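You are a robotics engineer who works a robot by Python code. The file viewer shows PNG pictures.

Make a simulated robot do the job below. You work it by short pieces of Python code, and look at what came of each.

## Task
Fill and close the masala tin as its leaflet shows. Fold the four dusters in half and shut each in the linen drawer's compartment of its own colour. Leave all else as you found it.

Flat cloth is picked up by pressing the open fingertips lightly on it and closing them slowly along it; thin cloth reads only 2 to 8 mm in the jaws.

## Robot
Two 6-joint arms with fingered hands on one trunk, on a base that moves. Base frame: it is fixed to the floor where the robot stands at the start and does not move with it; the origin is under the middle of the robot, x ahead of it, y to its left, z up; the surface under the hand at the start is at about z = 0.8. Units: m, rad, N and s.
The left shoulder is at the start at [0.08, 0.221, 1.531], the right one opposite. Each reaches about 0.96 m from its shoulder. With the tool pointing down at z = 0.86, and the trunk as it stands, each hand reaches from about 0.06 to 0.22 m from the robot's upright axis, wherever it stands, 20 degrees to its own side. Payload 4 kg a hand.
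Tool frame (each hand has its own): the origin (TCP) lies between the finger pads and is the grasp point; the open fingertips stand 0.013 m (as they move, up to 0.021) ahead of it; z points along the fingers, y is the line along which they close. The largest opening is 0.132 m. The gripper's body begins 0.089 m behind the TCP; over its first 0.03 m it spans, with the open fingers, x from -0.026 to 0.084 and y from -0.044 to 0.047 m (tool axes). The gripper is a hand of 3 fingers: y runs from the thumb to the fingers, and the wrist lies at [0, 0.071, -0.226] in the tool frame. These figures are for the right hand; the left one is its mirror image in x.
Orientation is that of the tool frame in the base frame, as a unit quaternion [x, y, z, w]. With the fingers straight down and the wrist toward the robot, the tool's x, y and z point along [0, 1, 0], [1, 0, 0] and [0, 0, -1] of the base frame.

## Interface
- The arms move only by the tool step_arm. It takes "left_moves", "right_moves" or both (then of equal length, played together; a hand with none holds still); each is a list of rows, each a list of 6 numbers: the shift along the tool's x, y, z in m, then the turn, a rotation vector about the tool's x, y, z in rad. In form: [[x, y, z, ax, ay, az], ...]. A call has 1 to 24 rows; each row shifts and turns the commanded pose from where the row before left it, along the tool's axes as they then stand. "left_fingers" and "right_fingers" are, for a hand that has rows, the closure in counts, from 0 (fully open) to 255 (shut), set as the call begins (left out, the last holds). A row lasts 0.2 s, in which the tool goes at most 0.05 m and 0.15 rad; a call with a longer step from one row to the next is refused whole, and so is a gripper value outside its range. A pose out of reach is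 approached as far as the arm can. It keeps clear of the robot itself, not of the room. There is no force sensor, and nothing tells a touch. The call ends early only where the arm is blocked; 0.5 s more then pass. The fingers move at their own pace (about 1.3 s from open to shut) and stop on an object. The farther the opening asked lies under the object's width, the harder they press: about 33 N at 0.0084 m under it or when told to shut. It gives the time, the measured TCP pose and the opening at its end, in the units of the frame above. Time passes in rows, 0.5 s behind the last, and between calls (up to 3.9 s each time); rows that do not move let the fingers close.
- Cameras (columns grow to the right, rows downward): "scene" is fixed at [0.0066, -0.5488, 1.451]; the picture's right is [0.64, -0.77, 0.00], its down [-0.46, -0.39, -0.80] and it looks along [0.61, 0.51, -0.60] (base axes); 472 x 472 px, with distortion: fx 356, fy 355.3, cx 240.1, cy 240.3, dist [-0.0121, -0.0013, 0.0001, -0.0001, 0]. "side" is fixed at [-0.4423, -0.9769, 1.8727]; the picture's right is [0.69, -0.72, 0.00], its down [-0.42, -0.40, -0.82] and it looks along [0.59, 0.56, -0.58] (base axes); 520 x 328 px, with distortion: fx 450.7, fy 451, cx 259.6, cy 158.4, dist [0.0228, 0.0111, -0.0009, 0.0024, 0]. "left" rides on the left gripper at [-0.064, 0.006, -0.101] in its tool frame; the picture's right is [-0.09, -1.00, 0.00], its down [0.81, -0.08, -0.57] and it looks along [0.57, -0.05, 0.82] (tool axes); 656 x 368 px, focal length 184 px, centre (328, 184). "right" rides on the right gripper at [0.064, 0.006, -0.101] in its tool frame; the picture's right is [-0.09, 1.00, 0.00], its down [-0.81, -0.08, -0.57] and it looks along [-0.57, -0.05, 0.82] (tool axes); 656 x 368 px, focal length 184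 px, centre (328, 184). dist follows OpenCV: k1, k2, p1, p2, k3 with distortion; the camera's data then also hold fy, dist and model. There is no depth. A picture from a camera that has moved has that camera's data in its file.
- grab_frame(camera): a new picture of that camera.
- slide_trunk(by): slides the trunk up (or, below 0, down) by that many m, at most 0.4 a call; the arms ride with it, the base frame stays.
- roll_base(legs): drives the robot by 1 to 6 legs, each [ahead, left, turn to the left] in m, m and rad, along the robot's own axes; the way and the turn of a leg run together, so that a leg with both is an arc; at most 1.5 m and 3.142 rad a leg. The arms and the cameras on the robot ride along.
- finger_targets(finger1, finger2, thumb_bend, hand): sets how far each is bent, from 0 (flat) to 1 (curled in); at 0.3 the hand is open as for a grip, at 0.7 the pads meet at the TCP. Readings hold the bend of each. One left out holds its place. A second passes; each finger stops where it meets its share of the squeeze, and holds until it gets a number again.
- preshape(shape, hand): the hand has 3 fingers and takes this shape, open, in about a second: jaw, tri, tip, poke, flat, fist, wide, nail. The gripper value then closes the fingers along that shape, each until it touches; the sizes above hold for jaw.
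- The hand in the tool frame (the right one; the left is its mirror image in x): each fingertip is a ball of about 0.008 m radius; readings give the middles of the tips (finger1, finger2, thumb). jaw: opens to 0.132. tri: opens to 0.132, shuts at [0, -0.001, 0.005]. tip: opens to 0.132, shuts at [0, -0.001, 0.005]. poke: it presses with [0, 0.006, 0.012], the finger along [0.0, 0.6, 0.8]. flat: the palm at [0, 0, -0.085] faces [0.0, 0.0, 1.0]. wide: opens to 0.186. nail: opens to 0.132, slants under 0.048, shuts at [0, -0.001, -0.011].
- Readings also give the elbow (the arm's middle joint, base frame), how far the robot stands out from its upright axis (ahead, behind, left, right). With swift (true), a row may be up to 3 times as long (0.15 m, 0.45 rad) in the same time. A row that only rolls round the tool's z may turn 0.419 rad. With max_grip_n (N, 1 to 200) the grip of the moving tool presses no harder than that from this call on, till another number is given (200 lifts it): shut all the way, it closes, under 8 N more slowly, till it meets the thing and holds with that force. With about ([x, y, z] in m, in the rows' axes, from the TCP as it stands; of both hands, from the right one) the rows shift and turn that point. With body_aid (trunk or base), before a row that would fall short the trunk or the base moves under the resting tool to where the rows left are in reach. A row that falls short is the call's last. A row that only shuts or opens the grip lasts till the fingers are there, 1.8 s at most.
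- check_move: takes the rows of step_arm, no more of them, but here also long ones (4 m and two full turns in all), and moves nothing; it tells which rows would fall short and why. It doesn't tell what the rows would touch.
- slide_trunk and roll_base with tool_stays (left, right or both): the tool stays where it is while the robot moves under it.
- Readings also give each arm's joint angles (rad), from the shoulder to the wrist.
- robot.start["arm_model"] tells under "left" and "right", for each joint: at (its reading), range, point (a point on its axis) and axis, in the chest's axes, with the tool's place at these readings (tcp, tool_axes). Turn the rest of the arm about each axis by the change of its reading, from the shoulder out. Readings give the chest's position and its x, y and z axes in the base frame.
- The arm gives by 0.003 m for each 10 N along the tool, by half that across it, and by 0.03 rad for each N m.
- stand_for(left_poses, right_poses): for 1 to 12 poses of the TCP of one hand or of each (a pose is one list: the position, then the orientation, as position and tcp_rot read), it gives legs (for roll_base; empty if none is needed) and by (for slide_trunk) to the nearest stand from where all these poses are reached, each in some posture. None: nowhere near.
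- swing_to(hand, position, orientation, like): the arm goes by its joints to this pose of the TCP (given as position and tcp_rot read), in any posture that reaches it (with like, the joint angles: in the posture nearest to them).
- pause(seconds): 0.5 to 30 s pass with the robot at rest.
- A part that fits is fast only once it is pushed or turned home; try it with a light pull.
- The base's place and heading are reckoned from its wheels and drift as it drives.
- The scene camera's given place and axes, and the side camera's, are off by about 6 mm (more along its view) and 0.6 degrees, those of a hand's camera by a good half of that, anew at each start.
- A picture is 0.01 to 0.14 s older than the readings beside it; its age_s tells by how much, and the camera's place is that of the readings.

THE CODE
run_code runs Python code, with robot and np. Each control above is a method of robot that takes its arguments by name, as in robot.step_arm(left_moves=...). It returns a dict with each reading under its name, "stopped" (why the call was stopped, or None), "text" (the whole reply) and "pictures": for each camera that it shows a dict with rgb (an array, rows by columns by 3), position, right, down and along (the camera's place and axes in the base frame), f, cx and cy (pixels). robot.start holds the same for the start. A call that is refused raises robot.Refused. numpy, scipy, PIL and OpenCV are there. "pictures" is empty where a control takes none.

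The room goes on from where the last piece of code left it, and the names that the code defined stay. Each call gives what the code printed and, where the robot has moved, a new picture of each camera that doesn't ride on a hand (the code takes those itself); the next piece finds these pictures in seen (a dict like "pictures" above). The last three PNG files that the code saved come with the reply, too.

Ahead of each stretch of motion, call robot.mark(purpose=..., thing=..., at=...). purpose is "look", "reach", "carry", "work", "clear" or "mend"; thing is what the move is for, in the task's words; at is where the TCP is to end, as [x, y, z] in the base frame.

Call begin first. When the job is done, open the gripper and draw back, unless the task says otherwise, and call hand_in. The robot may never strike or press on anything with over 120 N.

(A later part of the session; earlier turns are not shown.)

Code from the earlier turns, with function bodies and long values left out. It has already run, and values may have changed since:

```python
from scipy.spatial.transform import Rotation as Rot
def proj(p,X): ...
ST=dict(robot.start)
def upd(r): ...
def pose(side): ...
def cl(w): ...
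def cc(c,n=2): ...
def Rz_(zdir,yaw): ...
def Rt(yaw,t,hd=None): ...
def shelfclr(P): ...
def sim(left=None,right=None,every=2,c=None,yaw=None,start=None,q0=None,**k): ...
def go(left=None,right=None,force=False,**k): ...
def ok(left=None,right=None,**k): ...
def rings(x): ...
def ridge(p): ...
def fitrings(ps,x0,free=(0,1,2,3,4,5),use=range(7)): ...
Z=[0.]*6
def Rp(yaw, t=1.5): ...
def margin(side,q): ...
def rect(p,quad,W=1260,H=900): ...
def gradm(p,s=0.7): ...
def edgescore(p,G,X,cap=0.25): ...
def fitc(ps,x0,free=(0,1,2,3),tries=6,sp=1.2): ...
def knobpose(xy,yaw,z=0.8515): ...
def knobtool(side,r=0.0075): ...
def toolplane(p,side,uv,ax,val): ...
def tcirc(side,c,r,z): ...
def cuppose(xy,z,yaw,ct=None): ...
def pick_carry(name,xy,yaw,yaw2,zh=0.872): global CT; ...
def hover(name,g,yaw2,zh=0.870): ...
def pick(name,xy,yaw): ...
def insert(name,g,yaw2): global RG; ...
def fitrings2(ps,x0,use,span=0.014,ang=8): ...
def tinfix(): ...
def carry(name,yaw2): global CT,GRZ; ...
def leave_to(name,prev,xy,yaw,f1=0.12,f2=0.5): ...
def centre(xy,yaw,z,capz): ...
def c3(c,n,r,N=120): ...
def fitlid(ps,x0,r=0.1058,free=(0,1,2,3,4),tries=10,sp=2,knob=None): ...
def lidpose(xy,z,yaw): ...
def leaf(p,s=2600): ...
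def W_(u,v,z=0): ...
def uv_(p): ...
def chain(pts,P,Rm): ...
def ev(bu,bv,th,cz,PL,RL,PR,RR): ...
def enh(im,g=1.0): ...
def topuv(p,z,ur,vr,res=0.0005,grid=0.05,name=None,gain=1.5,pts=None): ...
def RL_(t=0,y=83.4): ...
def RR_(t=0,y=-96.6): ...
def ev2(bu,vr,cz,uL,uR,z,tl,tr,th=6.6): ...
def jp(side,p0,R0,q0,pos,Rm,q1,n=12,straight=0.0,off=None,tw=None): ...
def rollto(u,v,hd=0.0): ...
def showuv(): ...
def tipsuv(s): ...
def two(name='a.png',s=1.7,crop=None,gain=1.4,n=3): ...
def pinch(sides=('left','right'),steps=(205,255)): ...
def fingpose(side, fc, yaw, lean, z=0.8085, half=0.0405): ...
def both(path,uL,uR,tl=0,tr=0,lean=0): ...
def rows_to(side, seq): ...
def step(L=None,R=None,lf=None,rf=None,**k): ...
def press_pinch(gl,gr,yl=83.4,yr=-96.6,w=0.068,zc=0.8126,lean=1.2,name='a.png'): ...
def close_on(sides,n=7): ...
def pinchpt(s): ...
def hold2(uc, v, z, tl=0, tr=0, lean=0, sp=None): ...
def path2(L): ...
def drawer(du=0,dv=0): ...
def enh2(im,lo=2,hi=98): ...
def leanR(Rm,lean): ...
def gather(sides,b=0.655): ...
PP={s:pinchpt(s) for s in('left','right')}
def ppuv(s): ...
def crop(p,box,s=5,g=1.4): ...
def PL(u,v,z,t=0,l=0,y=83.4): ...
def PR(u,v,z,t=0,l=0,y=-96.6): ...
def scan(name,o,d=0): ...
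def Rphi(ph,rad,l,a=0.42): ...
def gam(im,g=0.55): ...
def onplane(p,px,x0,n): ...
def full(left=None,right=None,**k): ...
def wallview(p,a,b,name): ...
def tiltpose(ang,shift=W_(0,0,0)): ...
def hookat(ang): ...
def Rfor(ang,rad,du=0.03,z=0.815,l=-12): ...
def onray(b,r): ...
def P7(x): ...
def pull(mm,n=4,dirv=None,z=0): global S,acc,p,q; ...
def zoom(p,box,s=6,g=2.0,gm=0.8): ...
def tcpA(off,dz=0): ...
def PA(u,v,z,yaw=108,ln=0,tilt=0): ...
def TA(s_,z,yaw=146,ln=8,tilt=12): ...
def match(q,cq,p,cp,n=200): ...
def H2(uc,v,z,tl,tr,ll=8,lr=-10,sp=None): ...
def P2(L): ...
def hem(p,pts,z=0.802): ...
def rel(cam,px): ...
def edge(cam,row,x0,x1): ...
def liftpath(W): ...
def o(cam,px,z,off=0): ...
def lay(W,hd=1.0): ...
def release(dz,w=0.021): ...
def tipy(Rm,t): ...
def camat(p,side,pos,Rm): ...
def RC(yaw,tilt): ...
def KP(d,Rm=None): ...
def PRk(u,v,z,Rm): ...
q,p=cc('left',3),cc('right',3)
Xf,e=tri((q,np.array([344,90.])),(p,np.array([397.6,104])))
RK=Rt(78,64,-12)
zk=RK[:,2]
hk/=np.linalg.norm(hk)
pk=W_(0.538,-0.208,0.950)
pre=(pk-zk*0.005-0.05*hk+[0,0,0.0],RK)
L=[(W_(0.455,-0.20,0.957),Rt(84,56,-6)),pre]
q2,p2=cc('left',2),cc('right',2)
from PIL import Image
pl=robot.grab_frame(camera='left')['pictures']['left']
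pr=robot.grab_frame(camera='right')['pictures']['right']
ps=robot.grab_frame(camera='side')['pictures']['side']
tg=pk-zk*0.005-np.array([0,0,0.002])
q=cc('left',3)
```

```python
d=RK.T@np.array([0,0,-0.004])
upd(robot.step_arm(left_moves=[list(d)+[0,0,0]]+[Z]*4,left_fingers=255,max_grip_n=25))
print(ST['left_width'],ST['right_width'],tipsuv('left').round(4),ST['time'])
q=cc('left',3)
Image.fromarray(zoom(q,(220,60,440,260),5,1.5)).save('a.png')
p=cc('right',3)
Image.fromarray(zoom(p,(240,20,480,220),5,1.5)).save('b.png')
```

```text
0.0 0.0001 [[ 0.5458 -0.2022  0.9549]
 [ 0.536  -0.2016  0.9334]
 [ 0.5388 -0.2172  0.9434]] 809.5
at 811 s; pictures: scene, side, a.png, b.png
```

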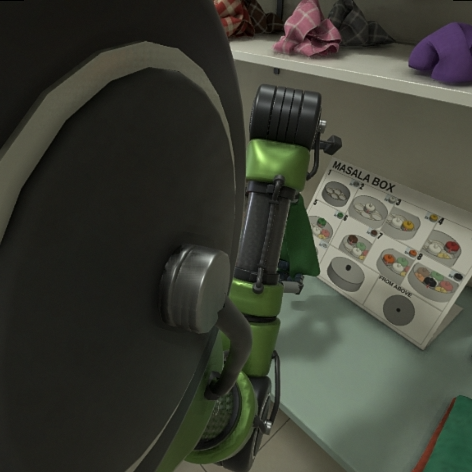

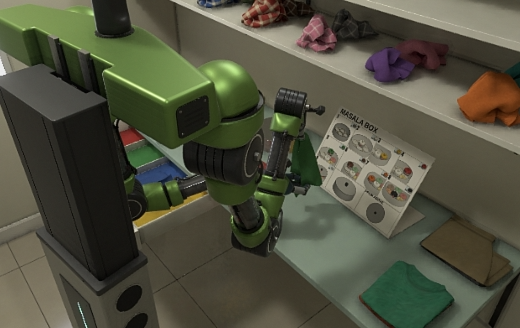

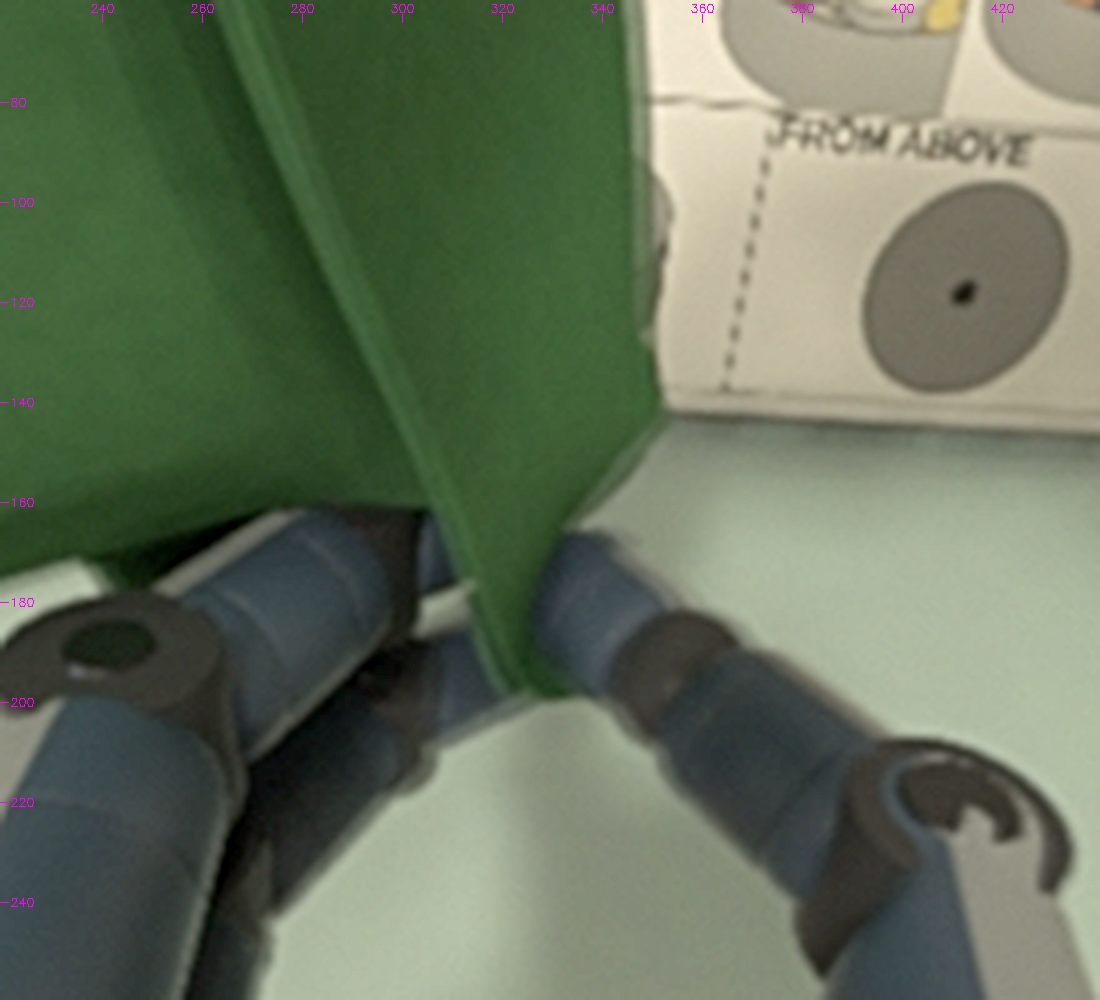

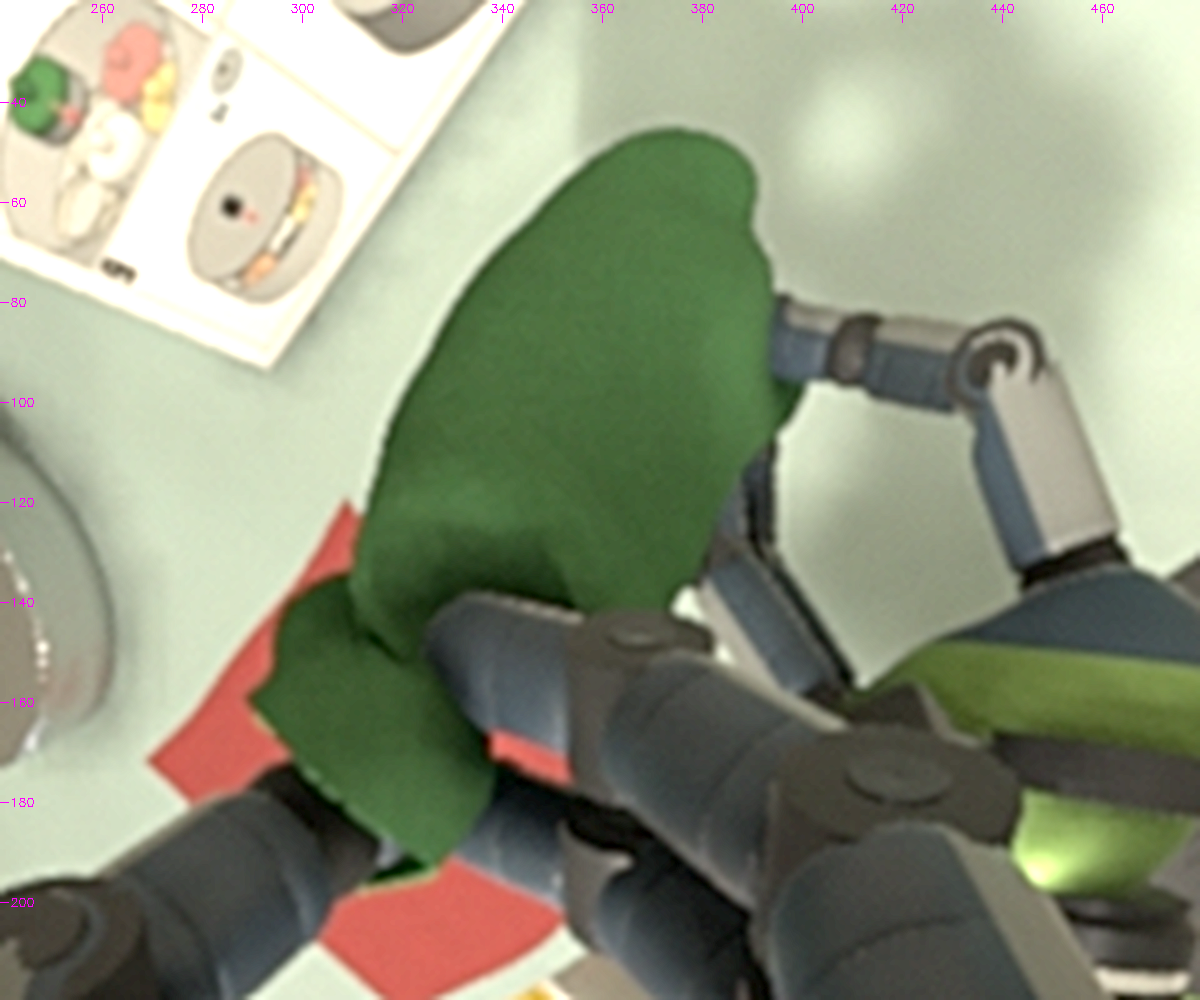

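```python
PP['left']=pinchpt('left');print(PP)
print(ppuv('left'),ppuv('right'),np.linalg.norm(ppuv('left')-ppuv('right')))
def PLk(u,v,z,Rm): return (W_(u,v,z)-Rm@PP['left'],Rm)
from scipy.spatial.transform import Slerp
def mixR(A,B,t): return Slerp([0,1],Rot.from_matrix([A,B]))([t]).as_matrix()[0]
SP=0.19
Lf,Rf=H2(0.53,-0.17,1.07,26,26)
Rl0,Rr0=pose('left')[1],pose('right')[1]
Lp=[PLk(0.475,-0.195,0.975,mixR(Rl0,Lf[1],0.25)),PLk(0.443,-0.18,1.02,mixR(Rl0,Lf[1],0.6)),Lf]
Rp_=[PRk(0.565,-0.172,1.125,mixR(Rr0,Rf[1],0.3)),PRk(0.605,-0.17,1.10,mixR(Rr0,Rf[1],0.65)),Rf]
sim(Lp,Rp_,v=0.025)
```

```text
{'left': array([ 0.    , -0.0032,  0.006 ]), 'right': array([ 0.    , -0.0006,  0.0067])}
[ 0.54   -0.2096  0.944 ] [ 0.525  -0.1701  1.1291] 0.18984876634675496
l 0 [ 0.508 -0.266  0.947] q [-0.47 -0.05  1.77  0.83 -0.74  1.  ] e 0.000 wr [ 0.32 -0.15  1.05] el [ 0.01 -0.02  1.03] shelf 0.361
l 2 [ 0.478 -0.256  0.962] q [-0.47 -0.1   1.92  0.74 -0.85  1.16] e 0.000 wr [ 0.3  -0.14  1.07] el [-0.01 -0.01  1.03] shelf 0.358
l 4 [ 0.441 -0.241  0.986] q [-0.46 -0.15  2.09  0.67 -1.03  1.37] e 0.000 wr [ 0.28 -0.13  1.12] el [-0.03 -0.    1.03] shelf 0.353
l 6 [ 0.416 -0.226  1.024] q [-0.41 -0.09  2.24  0.66 -1.33  1.64] e 0.000 wr [ 0.28 -0.12  1.19] el [-0.01 -0.01  1.03] shelf 0.327
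l 8 [ 0.411 -0.217  1.066] q [-0.35  0.09  2.27  0.72 -1.64  1.91] e 0.000 wr [ 0.32 -0.11  1.25] el [ 0.06 -0.03  1.04] shelf 0.286
l 9 [ 0.41  -0.215  1.075] q [-0.34  0.13  2.26  0.74 -1.7   1.97] e 0.000 wr [ 0.32 -0.11  1.27] el [ 0.07 -0.03  1.04] shelf 0.278
r 0 [ 0.5   -0.23   1.134] q [-0.33  0.3   2.21  0.18 -1.44  2.89] e 0.000 wr [ 0.37 -0.31  1.31] el [ 0.16 -0.39  1.06] shelf 0.160
r 2 [ 0.518 -0.233  1.133] q [-0.29  0.33  2.16  0.27 -1.44  2.77] e 0.000 wr [ 0.39 -0.31  1.31] el [ 0.17 -0.4   1.06] shelf 0.145
r 4 [ 0.545 -0.238  1.127] q [-0.25  0.38  2.07  0.39 -1.44  2.58] e 0.000 wr [ 0.42 -0.32  1.31] el [ 0.18 -0.4   1.07] shelf 0.127
r 6 [ 0.578 -0.24   1.106] q [-0.21  0.42  1.93  0.52 -1.43  2.31] e 0.000 wr [ 0.46 -0.33  1.29] el [ 0.2  -0.4   1.08] shelf 0.115
r 8 [ 0.595 -0.242  1.081] q [-0.18  0.43  1.83  0.61 -1.46  2.05] e 0.000 wr [ 0.48 -0.33  1.27] el [ 0.2  -0.4   1.08] shelf 0.113
r 9 [ 0.598 -0.242  1.076] q [-0.18  0.43  1.8   0.63 -1.47  1.99] e 0.000 wr [ 0.49 -0.33  1.26] el [ 0.2  -0.41  1.08] shelf 0.112
arm-arm [0.23 0.22 0.21 0.2  0.18 0.17 0.17 0.17 0.16 0.17]
at 811 s; pictures: none, as the robot has not moved
```

```python
robot.mark(purpose='work',thing='green duster',at=list(map(float,Lf[0])))
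go(Lp,Rp_,v=0.022)
print(ppuv('left'),ppuv('right'),ST['left_width'],ST['right_width'])
q,p=two('a.png',1.7)
s=cc('side',3);Image.fromarray(zoom(s,(240,80,400,240),6,1.5)).save('b.png')
s2=cc('scene',3);Image.fromarray(zoom(s2,(220,130,400,350),5,1.5)).save('c.png')
```

```text
left 10 rows; at [ 0.4121 -0.2155  1.0742] err mm [ 1.7 -0.8 -0.7] deg 0.5 w 0.0
right 10 rows; at [ 0.5943 -0.2425  1.0777] err mm [-3.9 -0.5  1.9] deg 1.0 w 0.0001
[ 0.4363 -0.1696  1.0702] [ 0.6205 -0.1725  1.0727] 0.0 0.0001
at 816 s; pictures: scene, side, a.png, b.png, c.png
```

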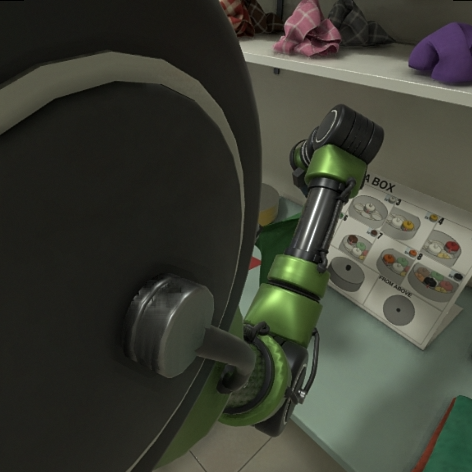

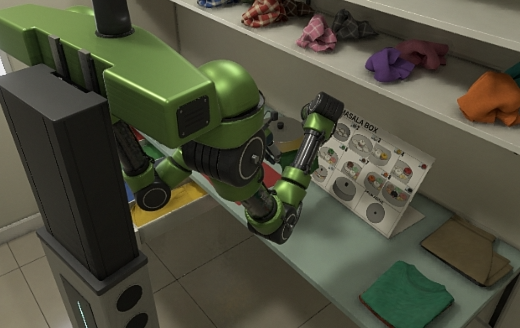

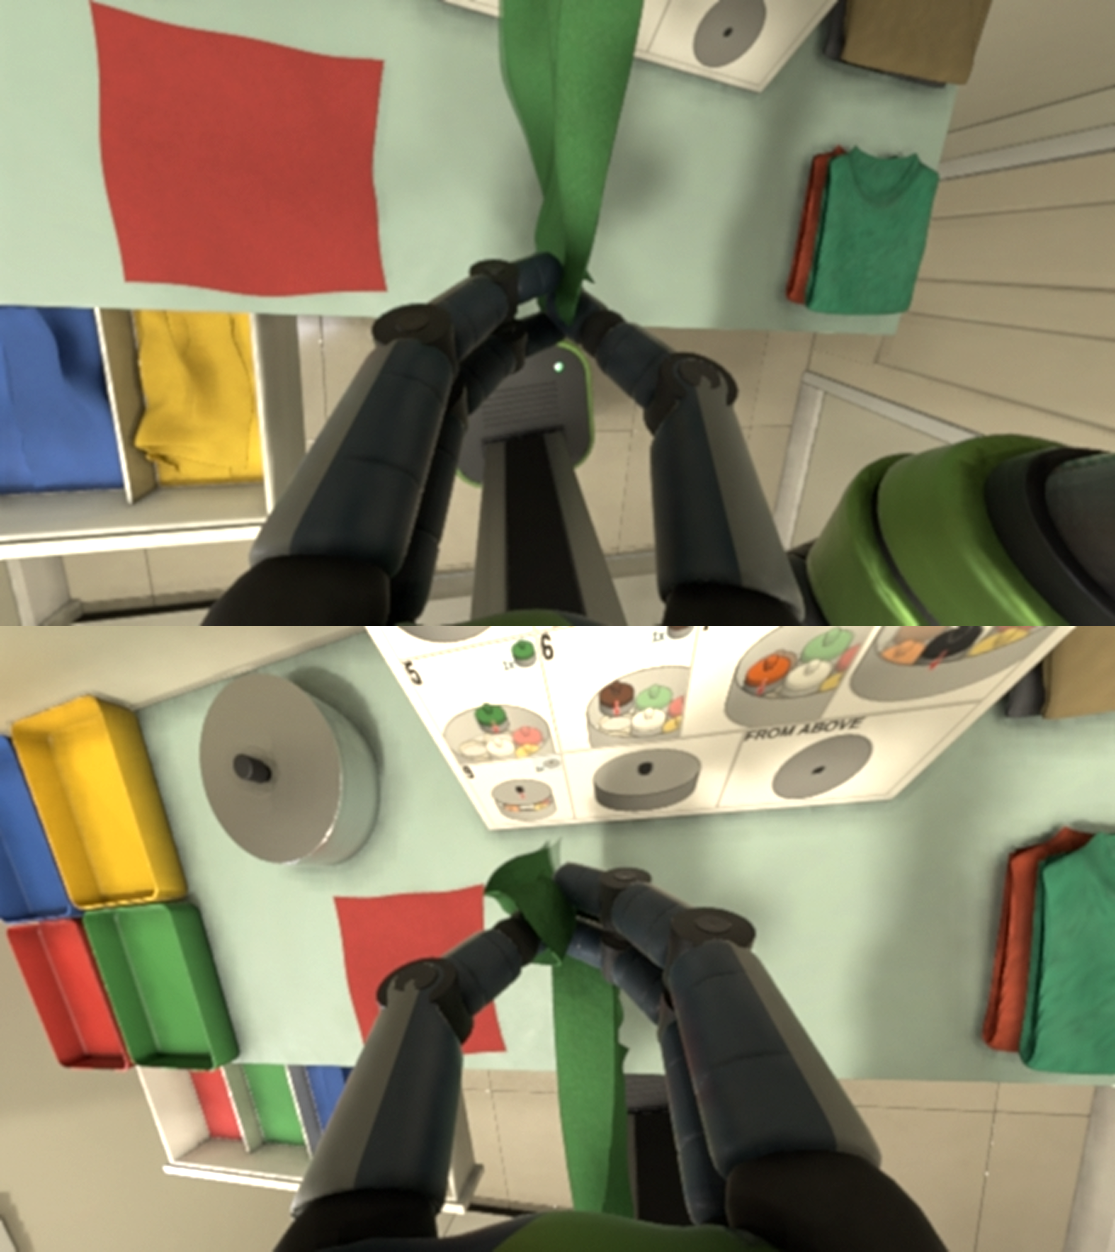

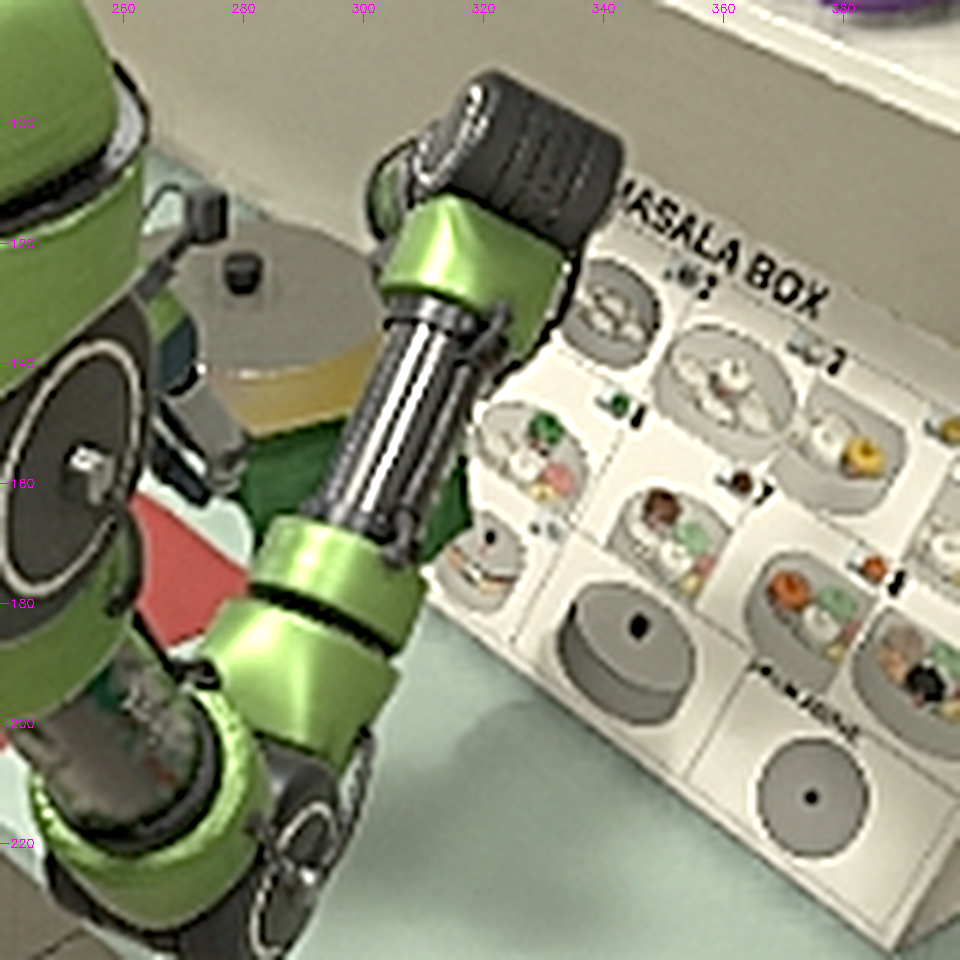

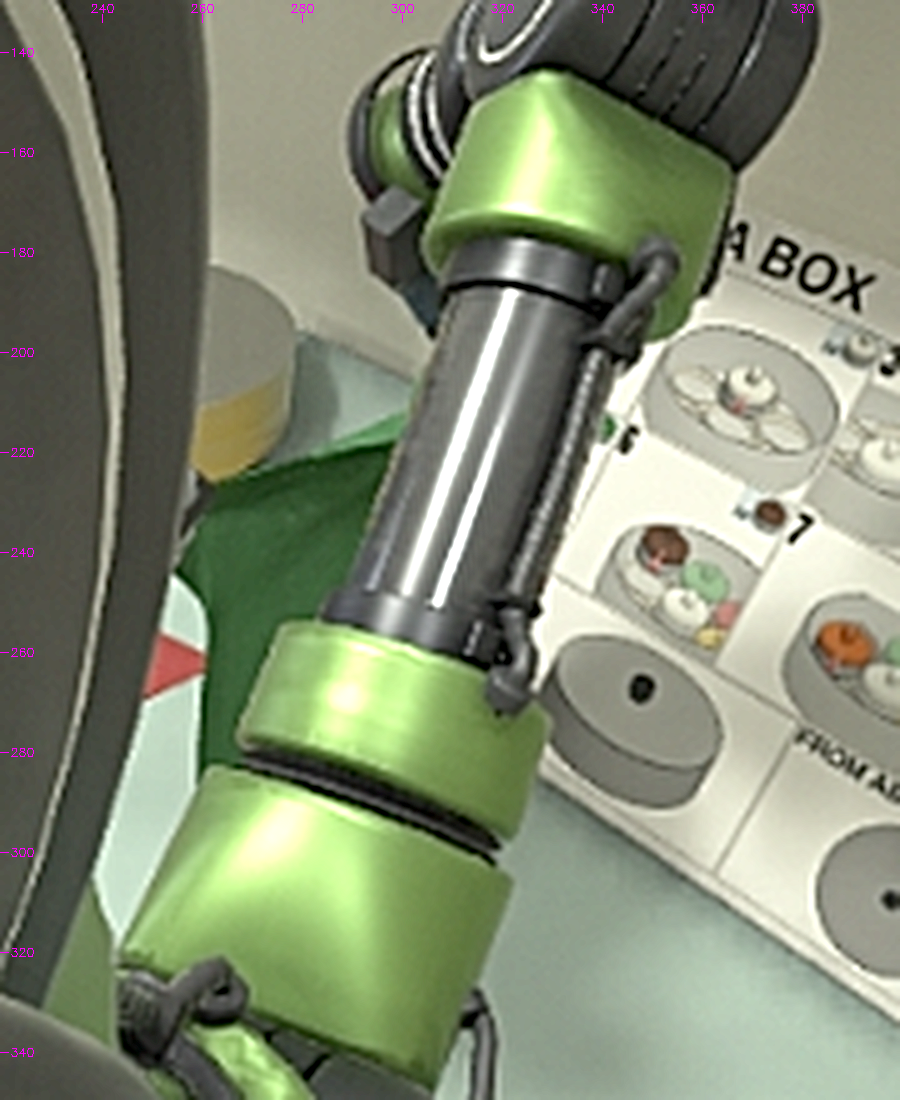

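```python
SP=0.181
TR=[(0.522,-0.10,1.068,26,26,8,-10),(0.52,-0.055,1.055,26,26,8,-10),(0.52,-0.065,1.025,25,26,7,-10),(0.52,-0.115,0.98,24,26,5,-11),(0.52,-0.18,0.925,22,26,3,-13),(0.52,-0.245,0.872,20,26,0,-16),(0.52,-0.295,0.838,18,26,-2,-18),(0.52,-0.325,0.826,17,26,-3,-19)]
L_,R_=P2(TR)
sim(L_,R_,v=0.025)
```

```text
l 0 [ 0.412 -0.216  1.074] q [-0.35  0.13  2.26  0.73 -1.7   1.98] e 0.000 wr [ 0.32 -0.11  1.27] el [ 0.07 -0.03  1.04] shelf 0.276
l 2 [ 0.414 -0.181  1.074] q [-0.25  0.12  2.28  0.8  -1.75  1.93] e 0.000 wr [ 0.33 -0.07  1.26] el [ 0.07 -0.02  1.04] shelf 0.279
l 4 [ 0.416 -0.133  1.069] q [-0.11  0.1   2.28  0.89 -1.81  1.85] e 0.000 wr [ 0.33 -0.02  1.26] el [ 0.07 -0.01  1.04] shelf 0.284
l 6 [ 0.418 -0.104  1.046] q [-0.03  0.07  2.24  0.92 -1.82  1.76] e 0.000 wr [0.33 0.   1.24] el [ 0.05 -0.01  1.04] shelf 0.296
l 8 [ 0.414 -0.133  1.009] q [-0.13  0.02  2.19  0.83 -1.72  1.72] e 0.000 wr [ 0.33 -0.03  1.21] el [ 0.03 -0.01  1.03] shelf 0.309
l 10 [ 0.41  -0.17   0.977] q [-0.25 -0.01  2.13  0.74 -1.6   1.73] e 0.000 wr [ 0.33 -0.07  1.18] el [ 0.02 -0.02  1.03] shelf 0.320
l 12 [ 0.406 -0.207  0.945] q [-0.36 -0.02  2.05  0.67 -1.5   1.76] e 0.000 wr [ 0.33 -0.11  1.15] el [ 0.02 -0.02  1.03] shelf 0.328
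l 14 [ 0.402 -0.244  0.914] q [-0.48 -0.    1.95  0.61 -1.39  1.8 ] e 0.000 wr [ 0.33 -0.16  1.12] el [ 0.02 -0.02  1.03] shelf 0.337
l 16 [ 0.398 -0.282  0.884] q [-0.58  0.03  1.83  0.54 -1.3   1.85] e 0.000 wr [ 0.33 -0.2   1.09] el [ 0.03 -0.03  1.03] shelf 0.348
l 18 [ 0.393 -0.322  0.856] q [-0.68  0.09  1.69  0.48 -1.21  1.91] e 0.000 wr [ 0.33 -0.25  1.07] el [ 0.05 -0.05  1.04] shelf 0.358
l 20 [ 0.389 -0.36   0.835] q [-0.76  0.16  1.55  0.44 -1.15  1.97] e 0.000 wr [ 0.33 -0.29  1.05] el [ 0.07 -0.07  1.04] shelf 0.365
l 21 [ 0.388 -0.369  0.832] q [-0.78  0.18  1.52  0.43 -1.14  1.99] e 0.000 wr [ 0.33 -0.3   1.05] el [ 0.07 -0.08  1.04] shelf 0.366
r 0 [ 0.594 -0.242  1.078] q [-0.18  0.43  1.81  0.63 -1.49  2.01] e 0.000 wr [ 0.49 -0.33  1.27] el [ 0.21 -0.4   1.08] shelf 0.111
r 2 [ 0.594 -0.207  1.076] q [-0.25  0.45  1.78  0.58 -1.44  2.04] e 0.000 wr [ 0.49 -0.3   1.26] el [ 0.21 -0.39  1.08] shelf 0.118
r 4 [ 0.595 -0.159  1.07 ] q [-0.34  0.47  1.71  0.52 -1.36  2.08] e 0.000 wr [ 0.48 -0.25  1.26] el [ 0.21 -0.37  1.09] shelf 0.126
r 6 [ 0.596 -0.131  1.047] q [-0.39  0.48  1.63  0.5  -1.27  2.07] e 0.000 wr [ 0.49 -0.22  1.23] el [ 0.2  -0.36  1.09] shelf 0.139
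r 8 [ 0.593 -0.16   1.01 ] q [-0.34  0.4   1.64  0.55 -1.22  1.99] e 0.000 wr [ 0.48 -0.25  1.2 ] el [ 0.19 -0.38  1.08] shelf 0.160
r 10 [ 0.589 -0.196  0.977] q [-0.26  0.32  1.65  0.63 -1.19  1.9 ] e 0.000 wr [ 0.48 -0.29  1.16] el [ 0.17 -0.4   1.06] shelf 0.183
r 12 [ 0.585 -0.233  0.946] q [-0.19  0.26  1.64  0.71 -1.17  1.79] e 0.000 wr [ 0.47 -0.33  1.13] el [ 0.15 -0.42  1.05] shelf 0.210
r 14 [ 0.58  -0.27   0.914] q [-0.1   0.21  1.61  0.81 -1.16  1.66] e 0.000 wr [ 0.47 -0.38  1.09] el [ 0.13 -0.43  1.05] shelf 0.238
r 16 [ 0.576 -0.308  0.884] q [-0.01  0.17  1.55  0.91 -1.16  1.52] e 0.000 wr [ 0.46 -0.42  1.06] el [ 0.12 -0.44  1.04] shelf 0.268
r 18 [ 0.571 -0.348  0.856] q [ 0.1   0.15  1.49  1.01 -1.19  1.38] e 0.000 wr [ 0.46 -0.46  1.03] el [ 0.11 -0.45  1.04] shelf 0.296
r 20 [ 0.567 -0.386  0.835] q [ 0.19  0.15  1.42  1.08 -1.24  1.26] e 0.000 wr [ 0.45 -0.51  1.  ] el [ 0.11 -0.46  1.04] shelf 0.318
r 21 [ 0.566 -0.395  0.832] q [ 0.22  0.16  1.4   1.09 -1.25  1.24] e 0.000 wr [ 0.45 -0.52  1.  ] el [ 0.11 -0.46  1.04] shelf 0.322
arm-arm [0.16 0.17 0.17 0.17 0.18 0.18 0.18 0.18 0.18 0.17 0.17 0.17 0.17 0.17 0.16 0.16 0.16 0.16 0.15 0.15 0.15 0.15]
at 816 s; pictures: none, as the robot has not moved
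```

```python
robot.mark(purpose='carry',thing='green duster',at=list(map(float,L_[-1][0])))
go(L_[:6],R_[:6],v=0.022)
print(ppuv('left'),ppuv('right'),ST['left_width'],ST['right_width'])
q,p=two('a.png',1.7)
```

```text
left 19 rows; at [ 0.3955 -0.2904  0.8799] err mm [-1.3 -1.   2.3] deg 0.3 w 0.0
right 19 rows; at [ 0.5757 -0.3154  0.8744] err mm [ 0.6  0.  -3.2] deg 0.2 w 0.0001
[ 0.4279 -0.2453  0.8753] [ 0.6105 -0.2465  0.8695] 0.0 0.0001
at 820 s; pictures: scene, side, a.png
```

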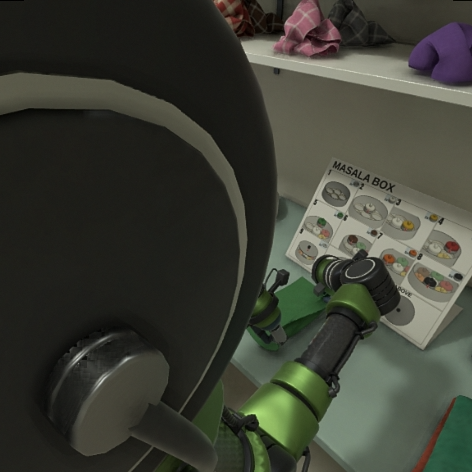

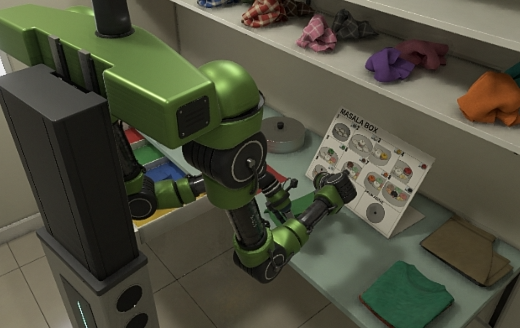

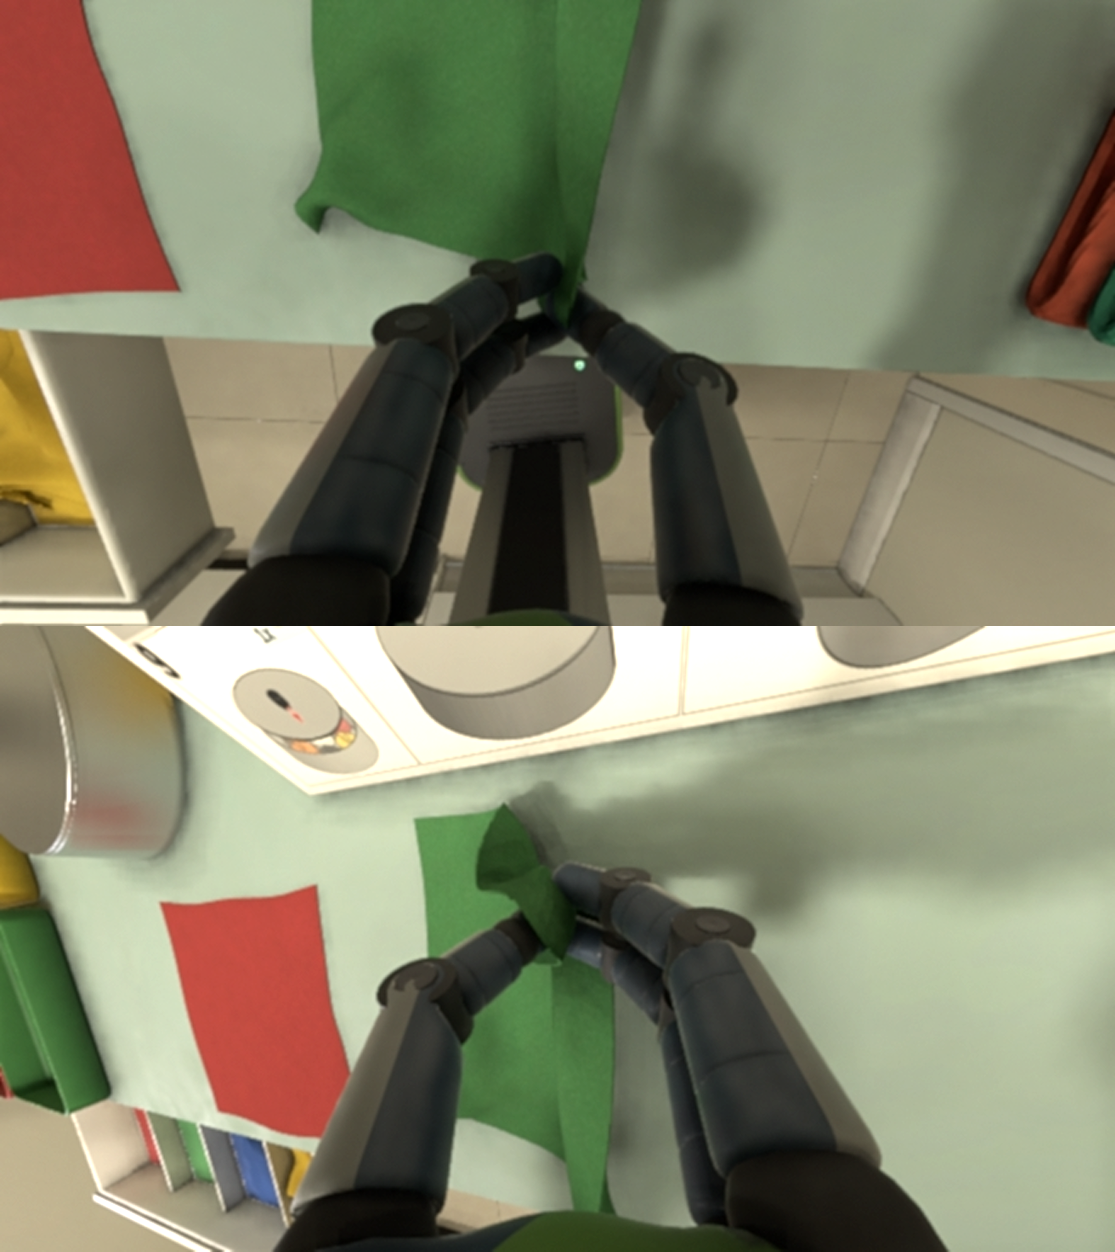

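```python
A=topuv(q,0.801,(0.35,0.70),(-0.40,0.02),res=0.0005,gain=1.5)
B=topuv(p,0.801,(0.35,0.70),(-0.40,0.02),res=0.0005,gain=1.5)
Image.fromarray(np.hstack([A,B])).save('a.png')
Image.fromarray(zoom(q,(150,70,250,160),10,1.5)).save('b.png')
```

```text
at 820 s; pictures: a.png, b.png
```

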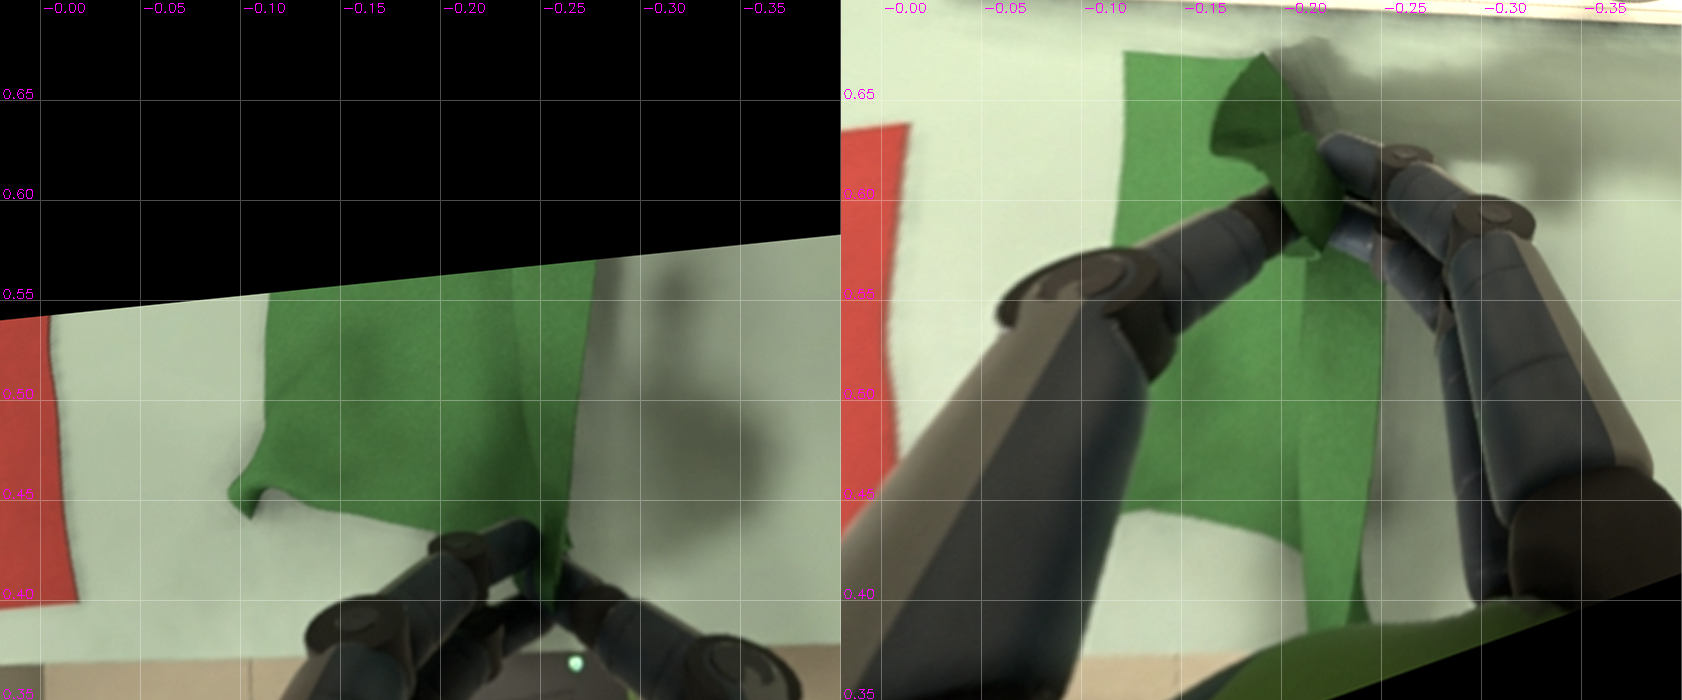

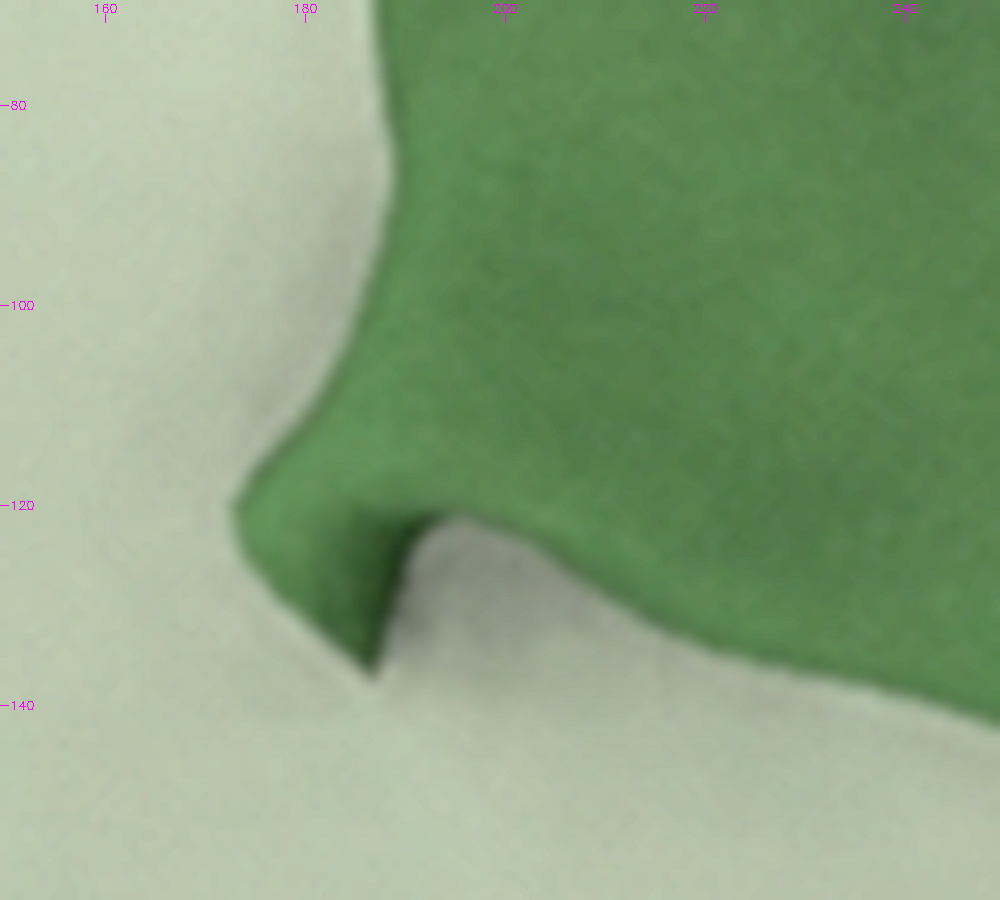

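```python
TR2=[(0.513,-0.30,0.842,18,26,-2,-18),(0.508,-0.335,0.829,17,26,-4,-19),(0.505,-0.355,0.825,16,26,-5,-20)]
L_,R_=P2(TR2)
go(L_,R_,v=0.02)
print(ppuv('left'),ppuv('right'),ST['left_width'],ST['right_width']);print(tipsuv('left').round(3),tipsuv('right').round(3))
q,p=two('a.png',1.7)
A=topuv(q,0.801,(0.35,0.70),(-0.45,-0.03),res=0.0005,gain=1.5)
B=topuv(p,0.801,(0.35,0.70),(-0.45,-0.03),res=0.0005,gain=1.5)
Image.fromarray(np.hstack([A,B])).save('b.png')
```

```text
left 8 rows; at [ 0.3697 -0.3978  0.8313] err mm [ 0.1 -0.3  0.3] deg 0.5 w 0.0
right 8 rows; at [ 0.549  -0.4238  0.8324] err mm [ 1.5 -0.5  1.9] deg 0.6 w 0.0001
[ 0.4143 -0.3546  0.8264] [ 0.5964 -0.357   0.8278] 0.0 0.0001
[[ 0.426 -0.348  0.828]
 [ 0.403 -0.353  0.824]
 [ 0.414 -0.359  0.828]] [[ 0.607 -0.363  0.831]
 [ 0.586 -0.359  0.821]
 [ 0.596 -0.353  0.83 ]]
at 823 s; pictures: scene, side, a.png, b.png
```

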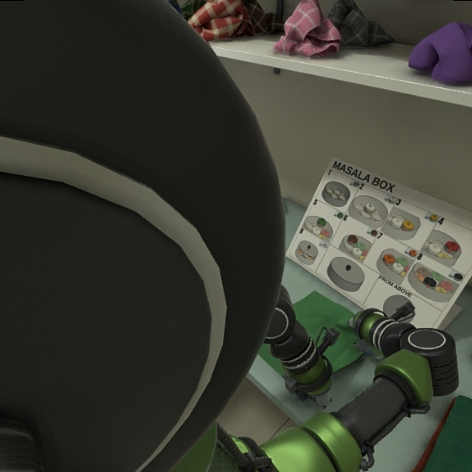

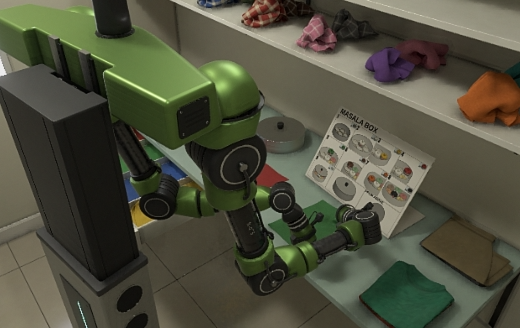

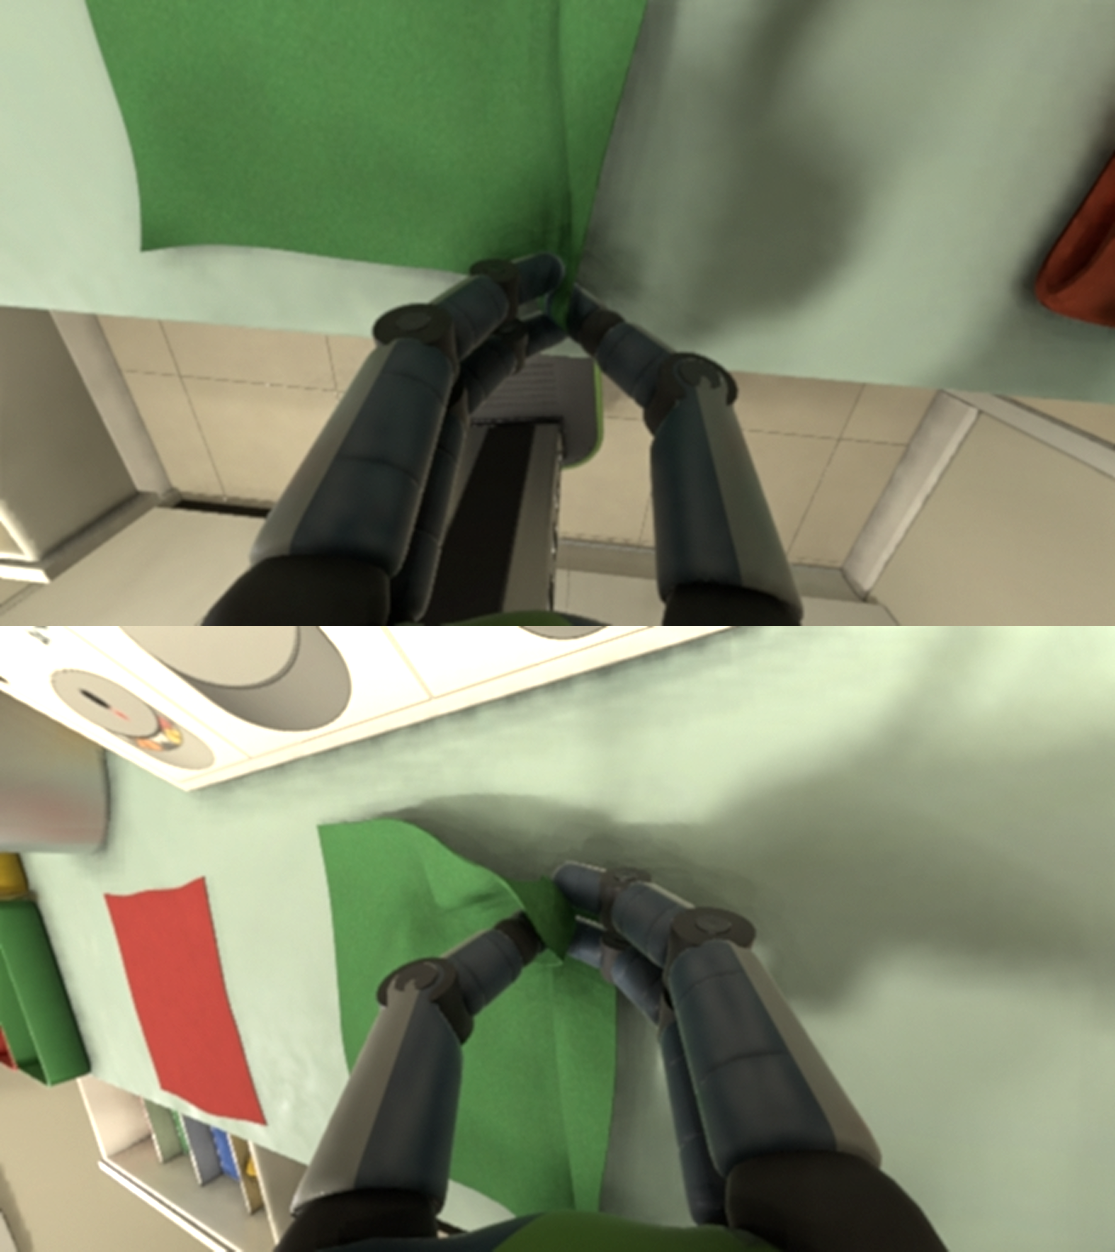

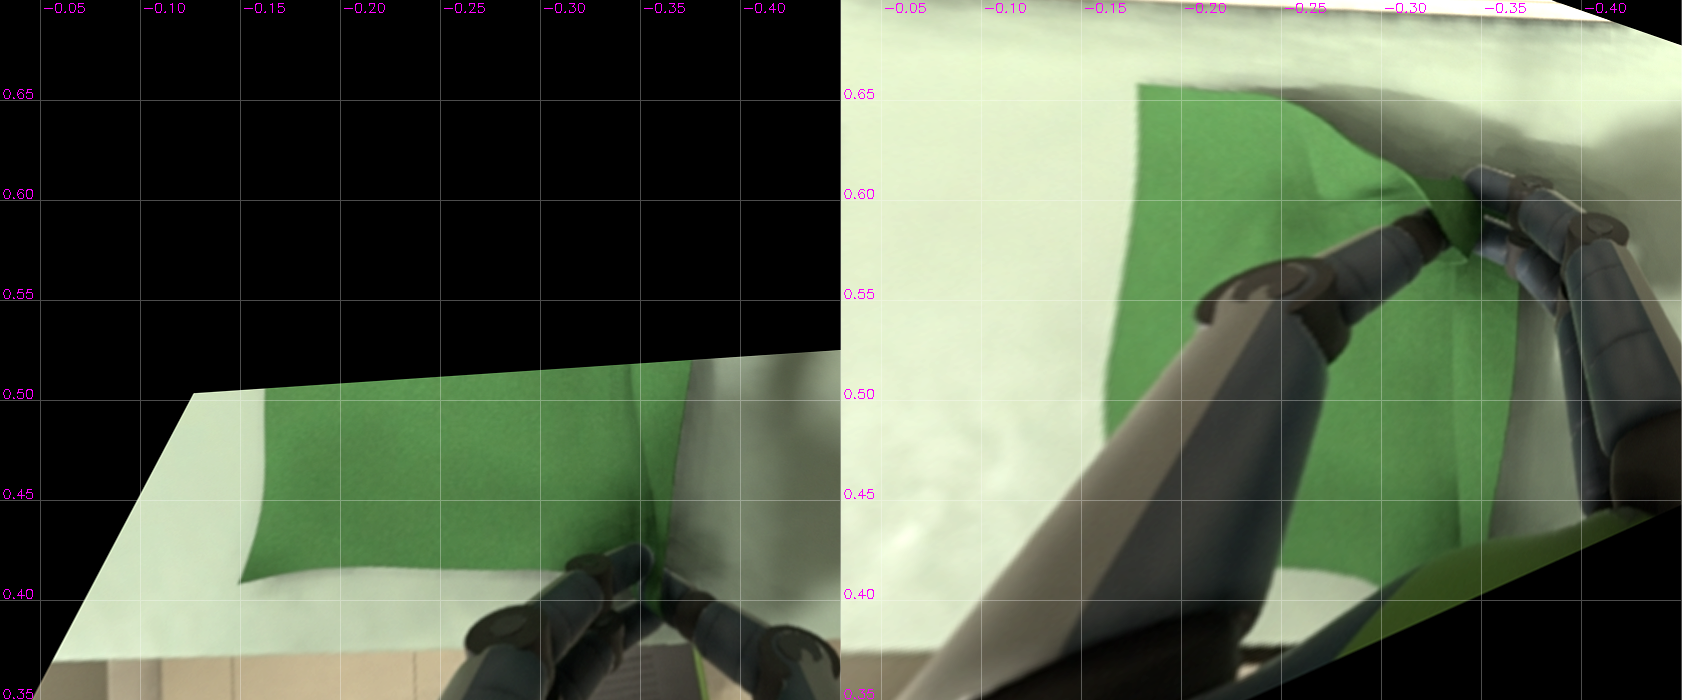

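```python
Rw=[PR(0.610,-0.368,0.824,24,-15),PR(0.635,-0.392,0.819,22,-10),PR(0.655,-0.425,0.820,22,-10)]
Lh=[pose('left')]*3
sim(Lh,Rw,v=0.016)
```

```text
l 0 [ 0.37  -0.398  0.831] q [-0.85  0.21  1.48  0.37 -1.13  2.08] e 0.000 wr [ 0.31 -0.34  1.05] el [ 0.07 -0.09  1.05] shelf 0.372
l 2 [ 0.37  -0.398  0.831] q [-0.85  0.21  1.48  0.37 -1.13  2.08] e 0.000 wr [ 0.31 -0.34  1.05] el [ 0.07 -0.09  1.05] shelf 0.372
l 4 [ 0.37  -0.398  0.831] q [-0.85  0.21  1.48  0.37 -1.13  2.08] e 0.000 wr [ 0.31 -0.34  1.05] el [ 0.07 -0.09  1.05] shelf 0.372
l 6 [ 0.37  -0.398  0.831] q [-0.85  0.21  1.48  0.37 -1.13  2.08] e 0.000 wr [ 0.31 -0.34  1.05] el [ 0.07 -0.09  1.05] shelf 0.372
l 8 [ 0.37  -0.398  0.831] q [-0.85  0.21  1.48  0.37 -1.13  2.08] e 0.000 wr [ 0.31 -0.34  1.05] el [ 0.07 -0.09  1.05] shelf 0.372
r 0 [ 0.549 -0.424  0.832] q [ 0.29  0.12  1.43  1.12 -1.32  1.2 ] e 0.000 wr [ 0.43 -0.55  1.  ] el [ 0.1  -0.47  1.04] shelf 0.330
r 2 [ 0.562 -0.439  0.83 ] q [ 0.28  0.18  1.4   1.01 -1.35  1.25] e 0.000 wr [ 0.46 -0.55  1.01] el [ 0.12 -0.48  1.04] shelf 0.309
r 4 [ 0.58  -0.46   0.826] q [ 0.29  0.26  1.32  0.94 -1.36  1.25] e 0.000 wr [ 0.48 -0.56  1.02] el [ 0.15 -0.48  1.05] shelf 0.294
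r 6 [ 0.592 -0.484  0.826] q [ 0.33  0.31  1.24  0.93 -1.39  1.22] e 0.000 wr [ 0.5  -0.58  1.02] el [ 0.17 -0.49  1.06] shelf 0.288
r 8 [ 0.599 -0.499  0.826] q [ 0.35  0.35  1.2   0.93 -1.4   1.19] e 0.000 wr [ 0.5  -0.59  1.02] el [ 0.18 -0.5   1.07] shelf 0.285
arm-arm [0.14 0.14 0.14 0.14 0.14 0.15 0.16 0.16 0.16]
at 823 s; pictures: none, as the robot has not moved
```

```python
robot.mark(purpose='work',thing='green duster',at=list(map(float,Rw[-1][0])))
go(None,Rw,rf=cl(0.025),v=0.016)
print(tipsuv('right').round(3))
q,p=two('a.png',1.7)
A=topuv(q,0.801,(0.35,0.70),(-0.48,-0.08),res=0.0005,gain=1.5)
B=topuv(p,0.801,(0.35,0.70),(-0.48,-0.08),res=0.0005,gain=1.5)
Image.fromarray(np.hstack([A,B])).save('b.png')
s2=cc('scene',3);Image.fromarray(zoom(s2,(250,270,430,420),6,1.5)).save('c.png')
```

```text
right 8 rows; at [ 0.5997 -0.4998  0.8238] err mm [ 0.6 -1.  -2.2] deg 0.4 w 0.0263
[[ 0.666 -0.448  0.821]
 [ 0.644 -0.446  0.811]
 [ 0.655 -0.405  0.824]]
at 825 s; pictures: scene, side, a.png, b.png, c.png
```

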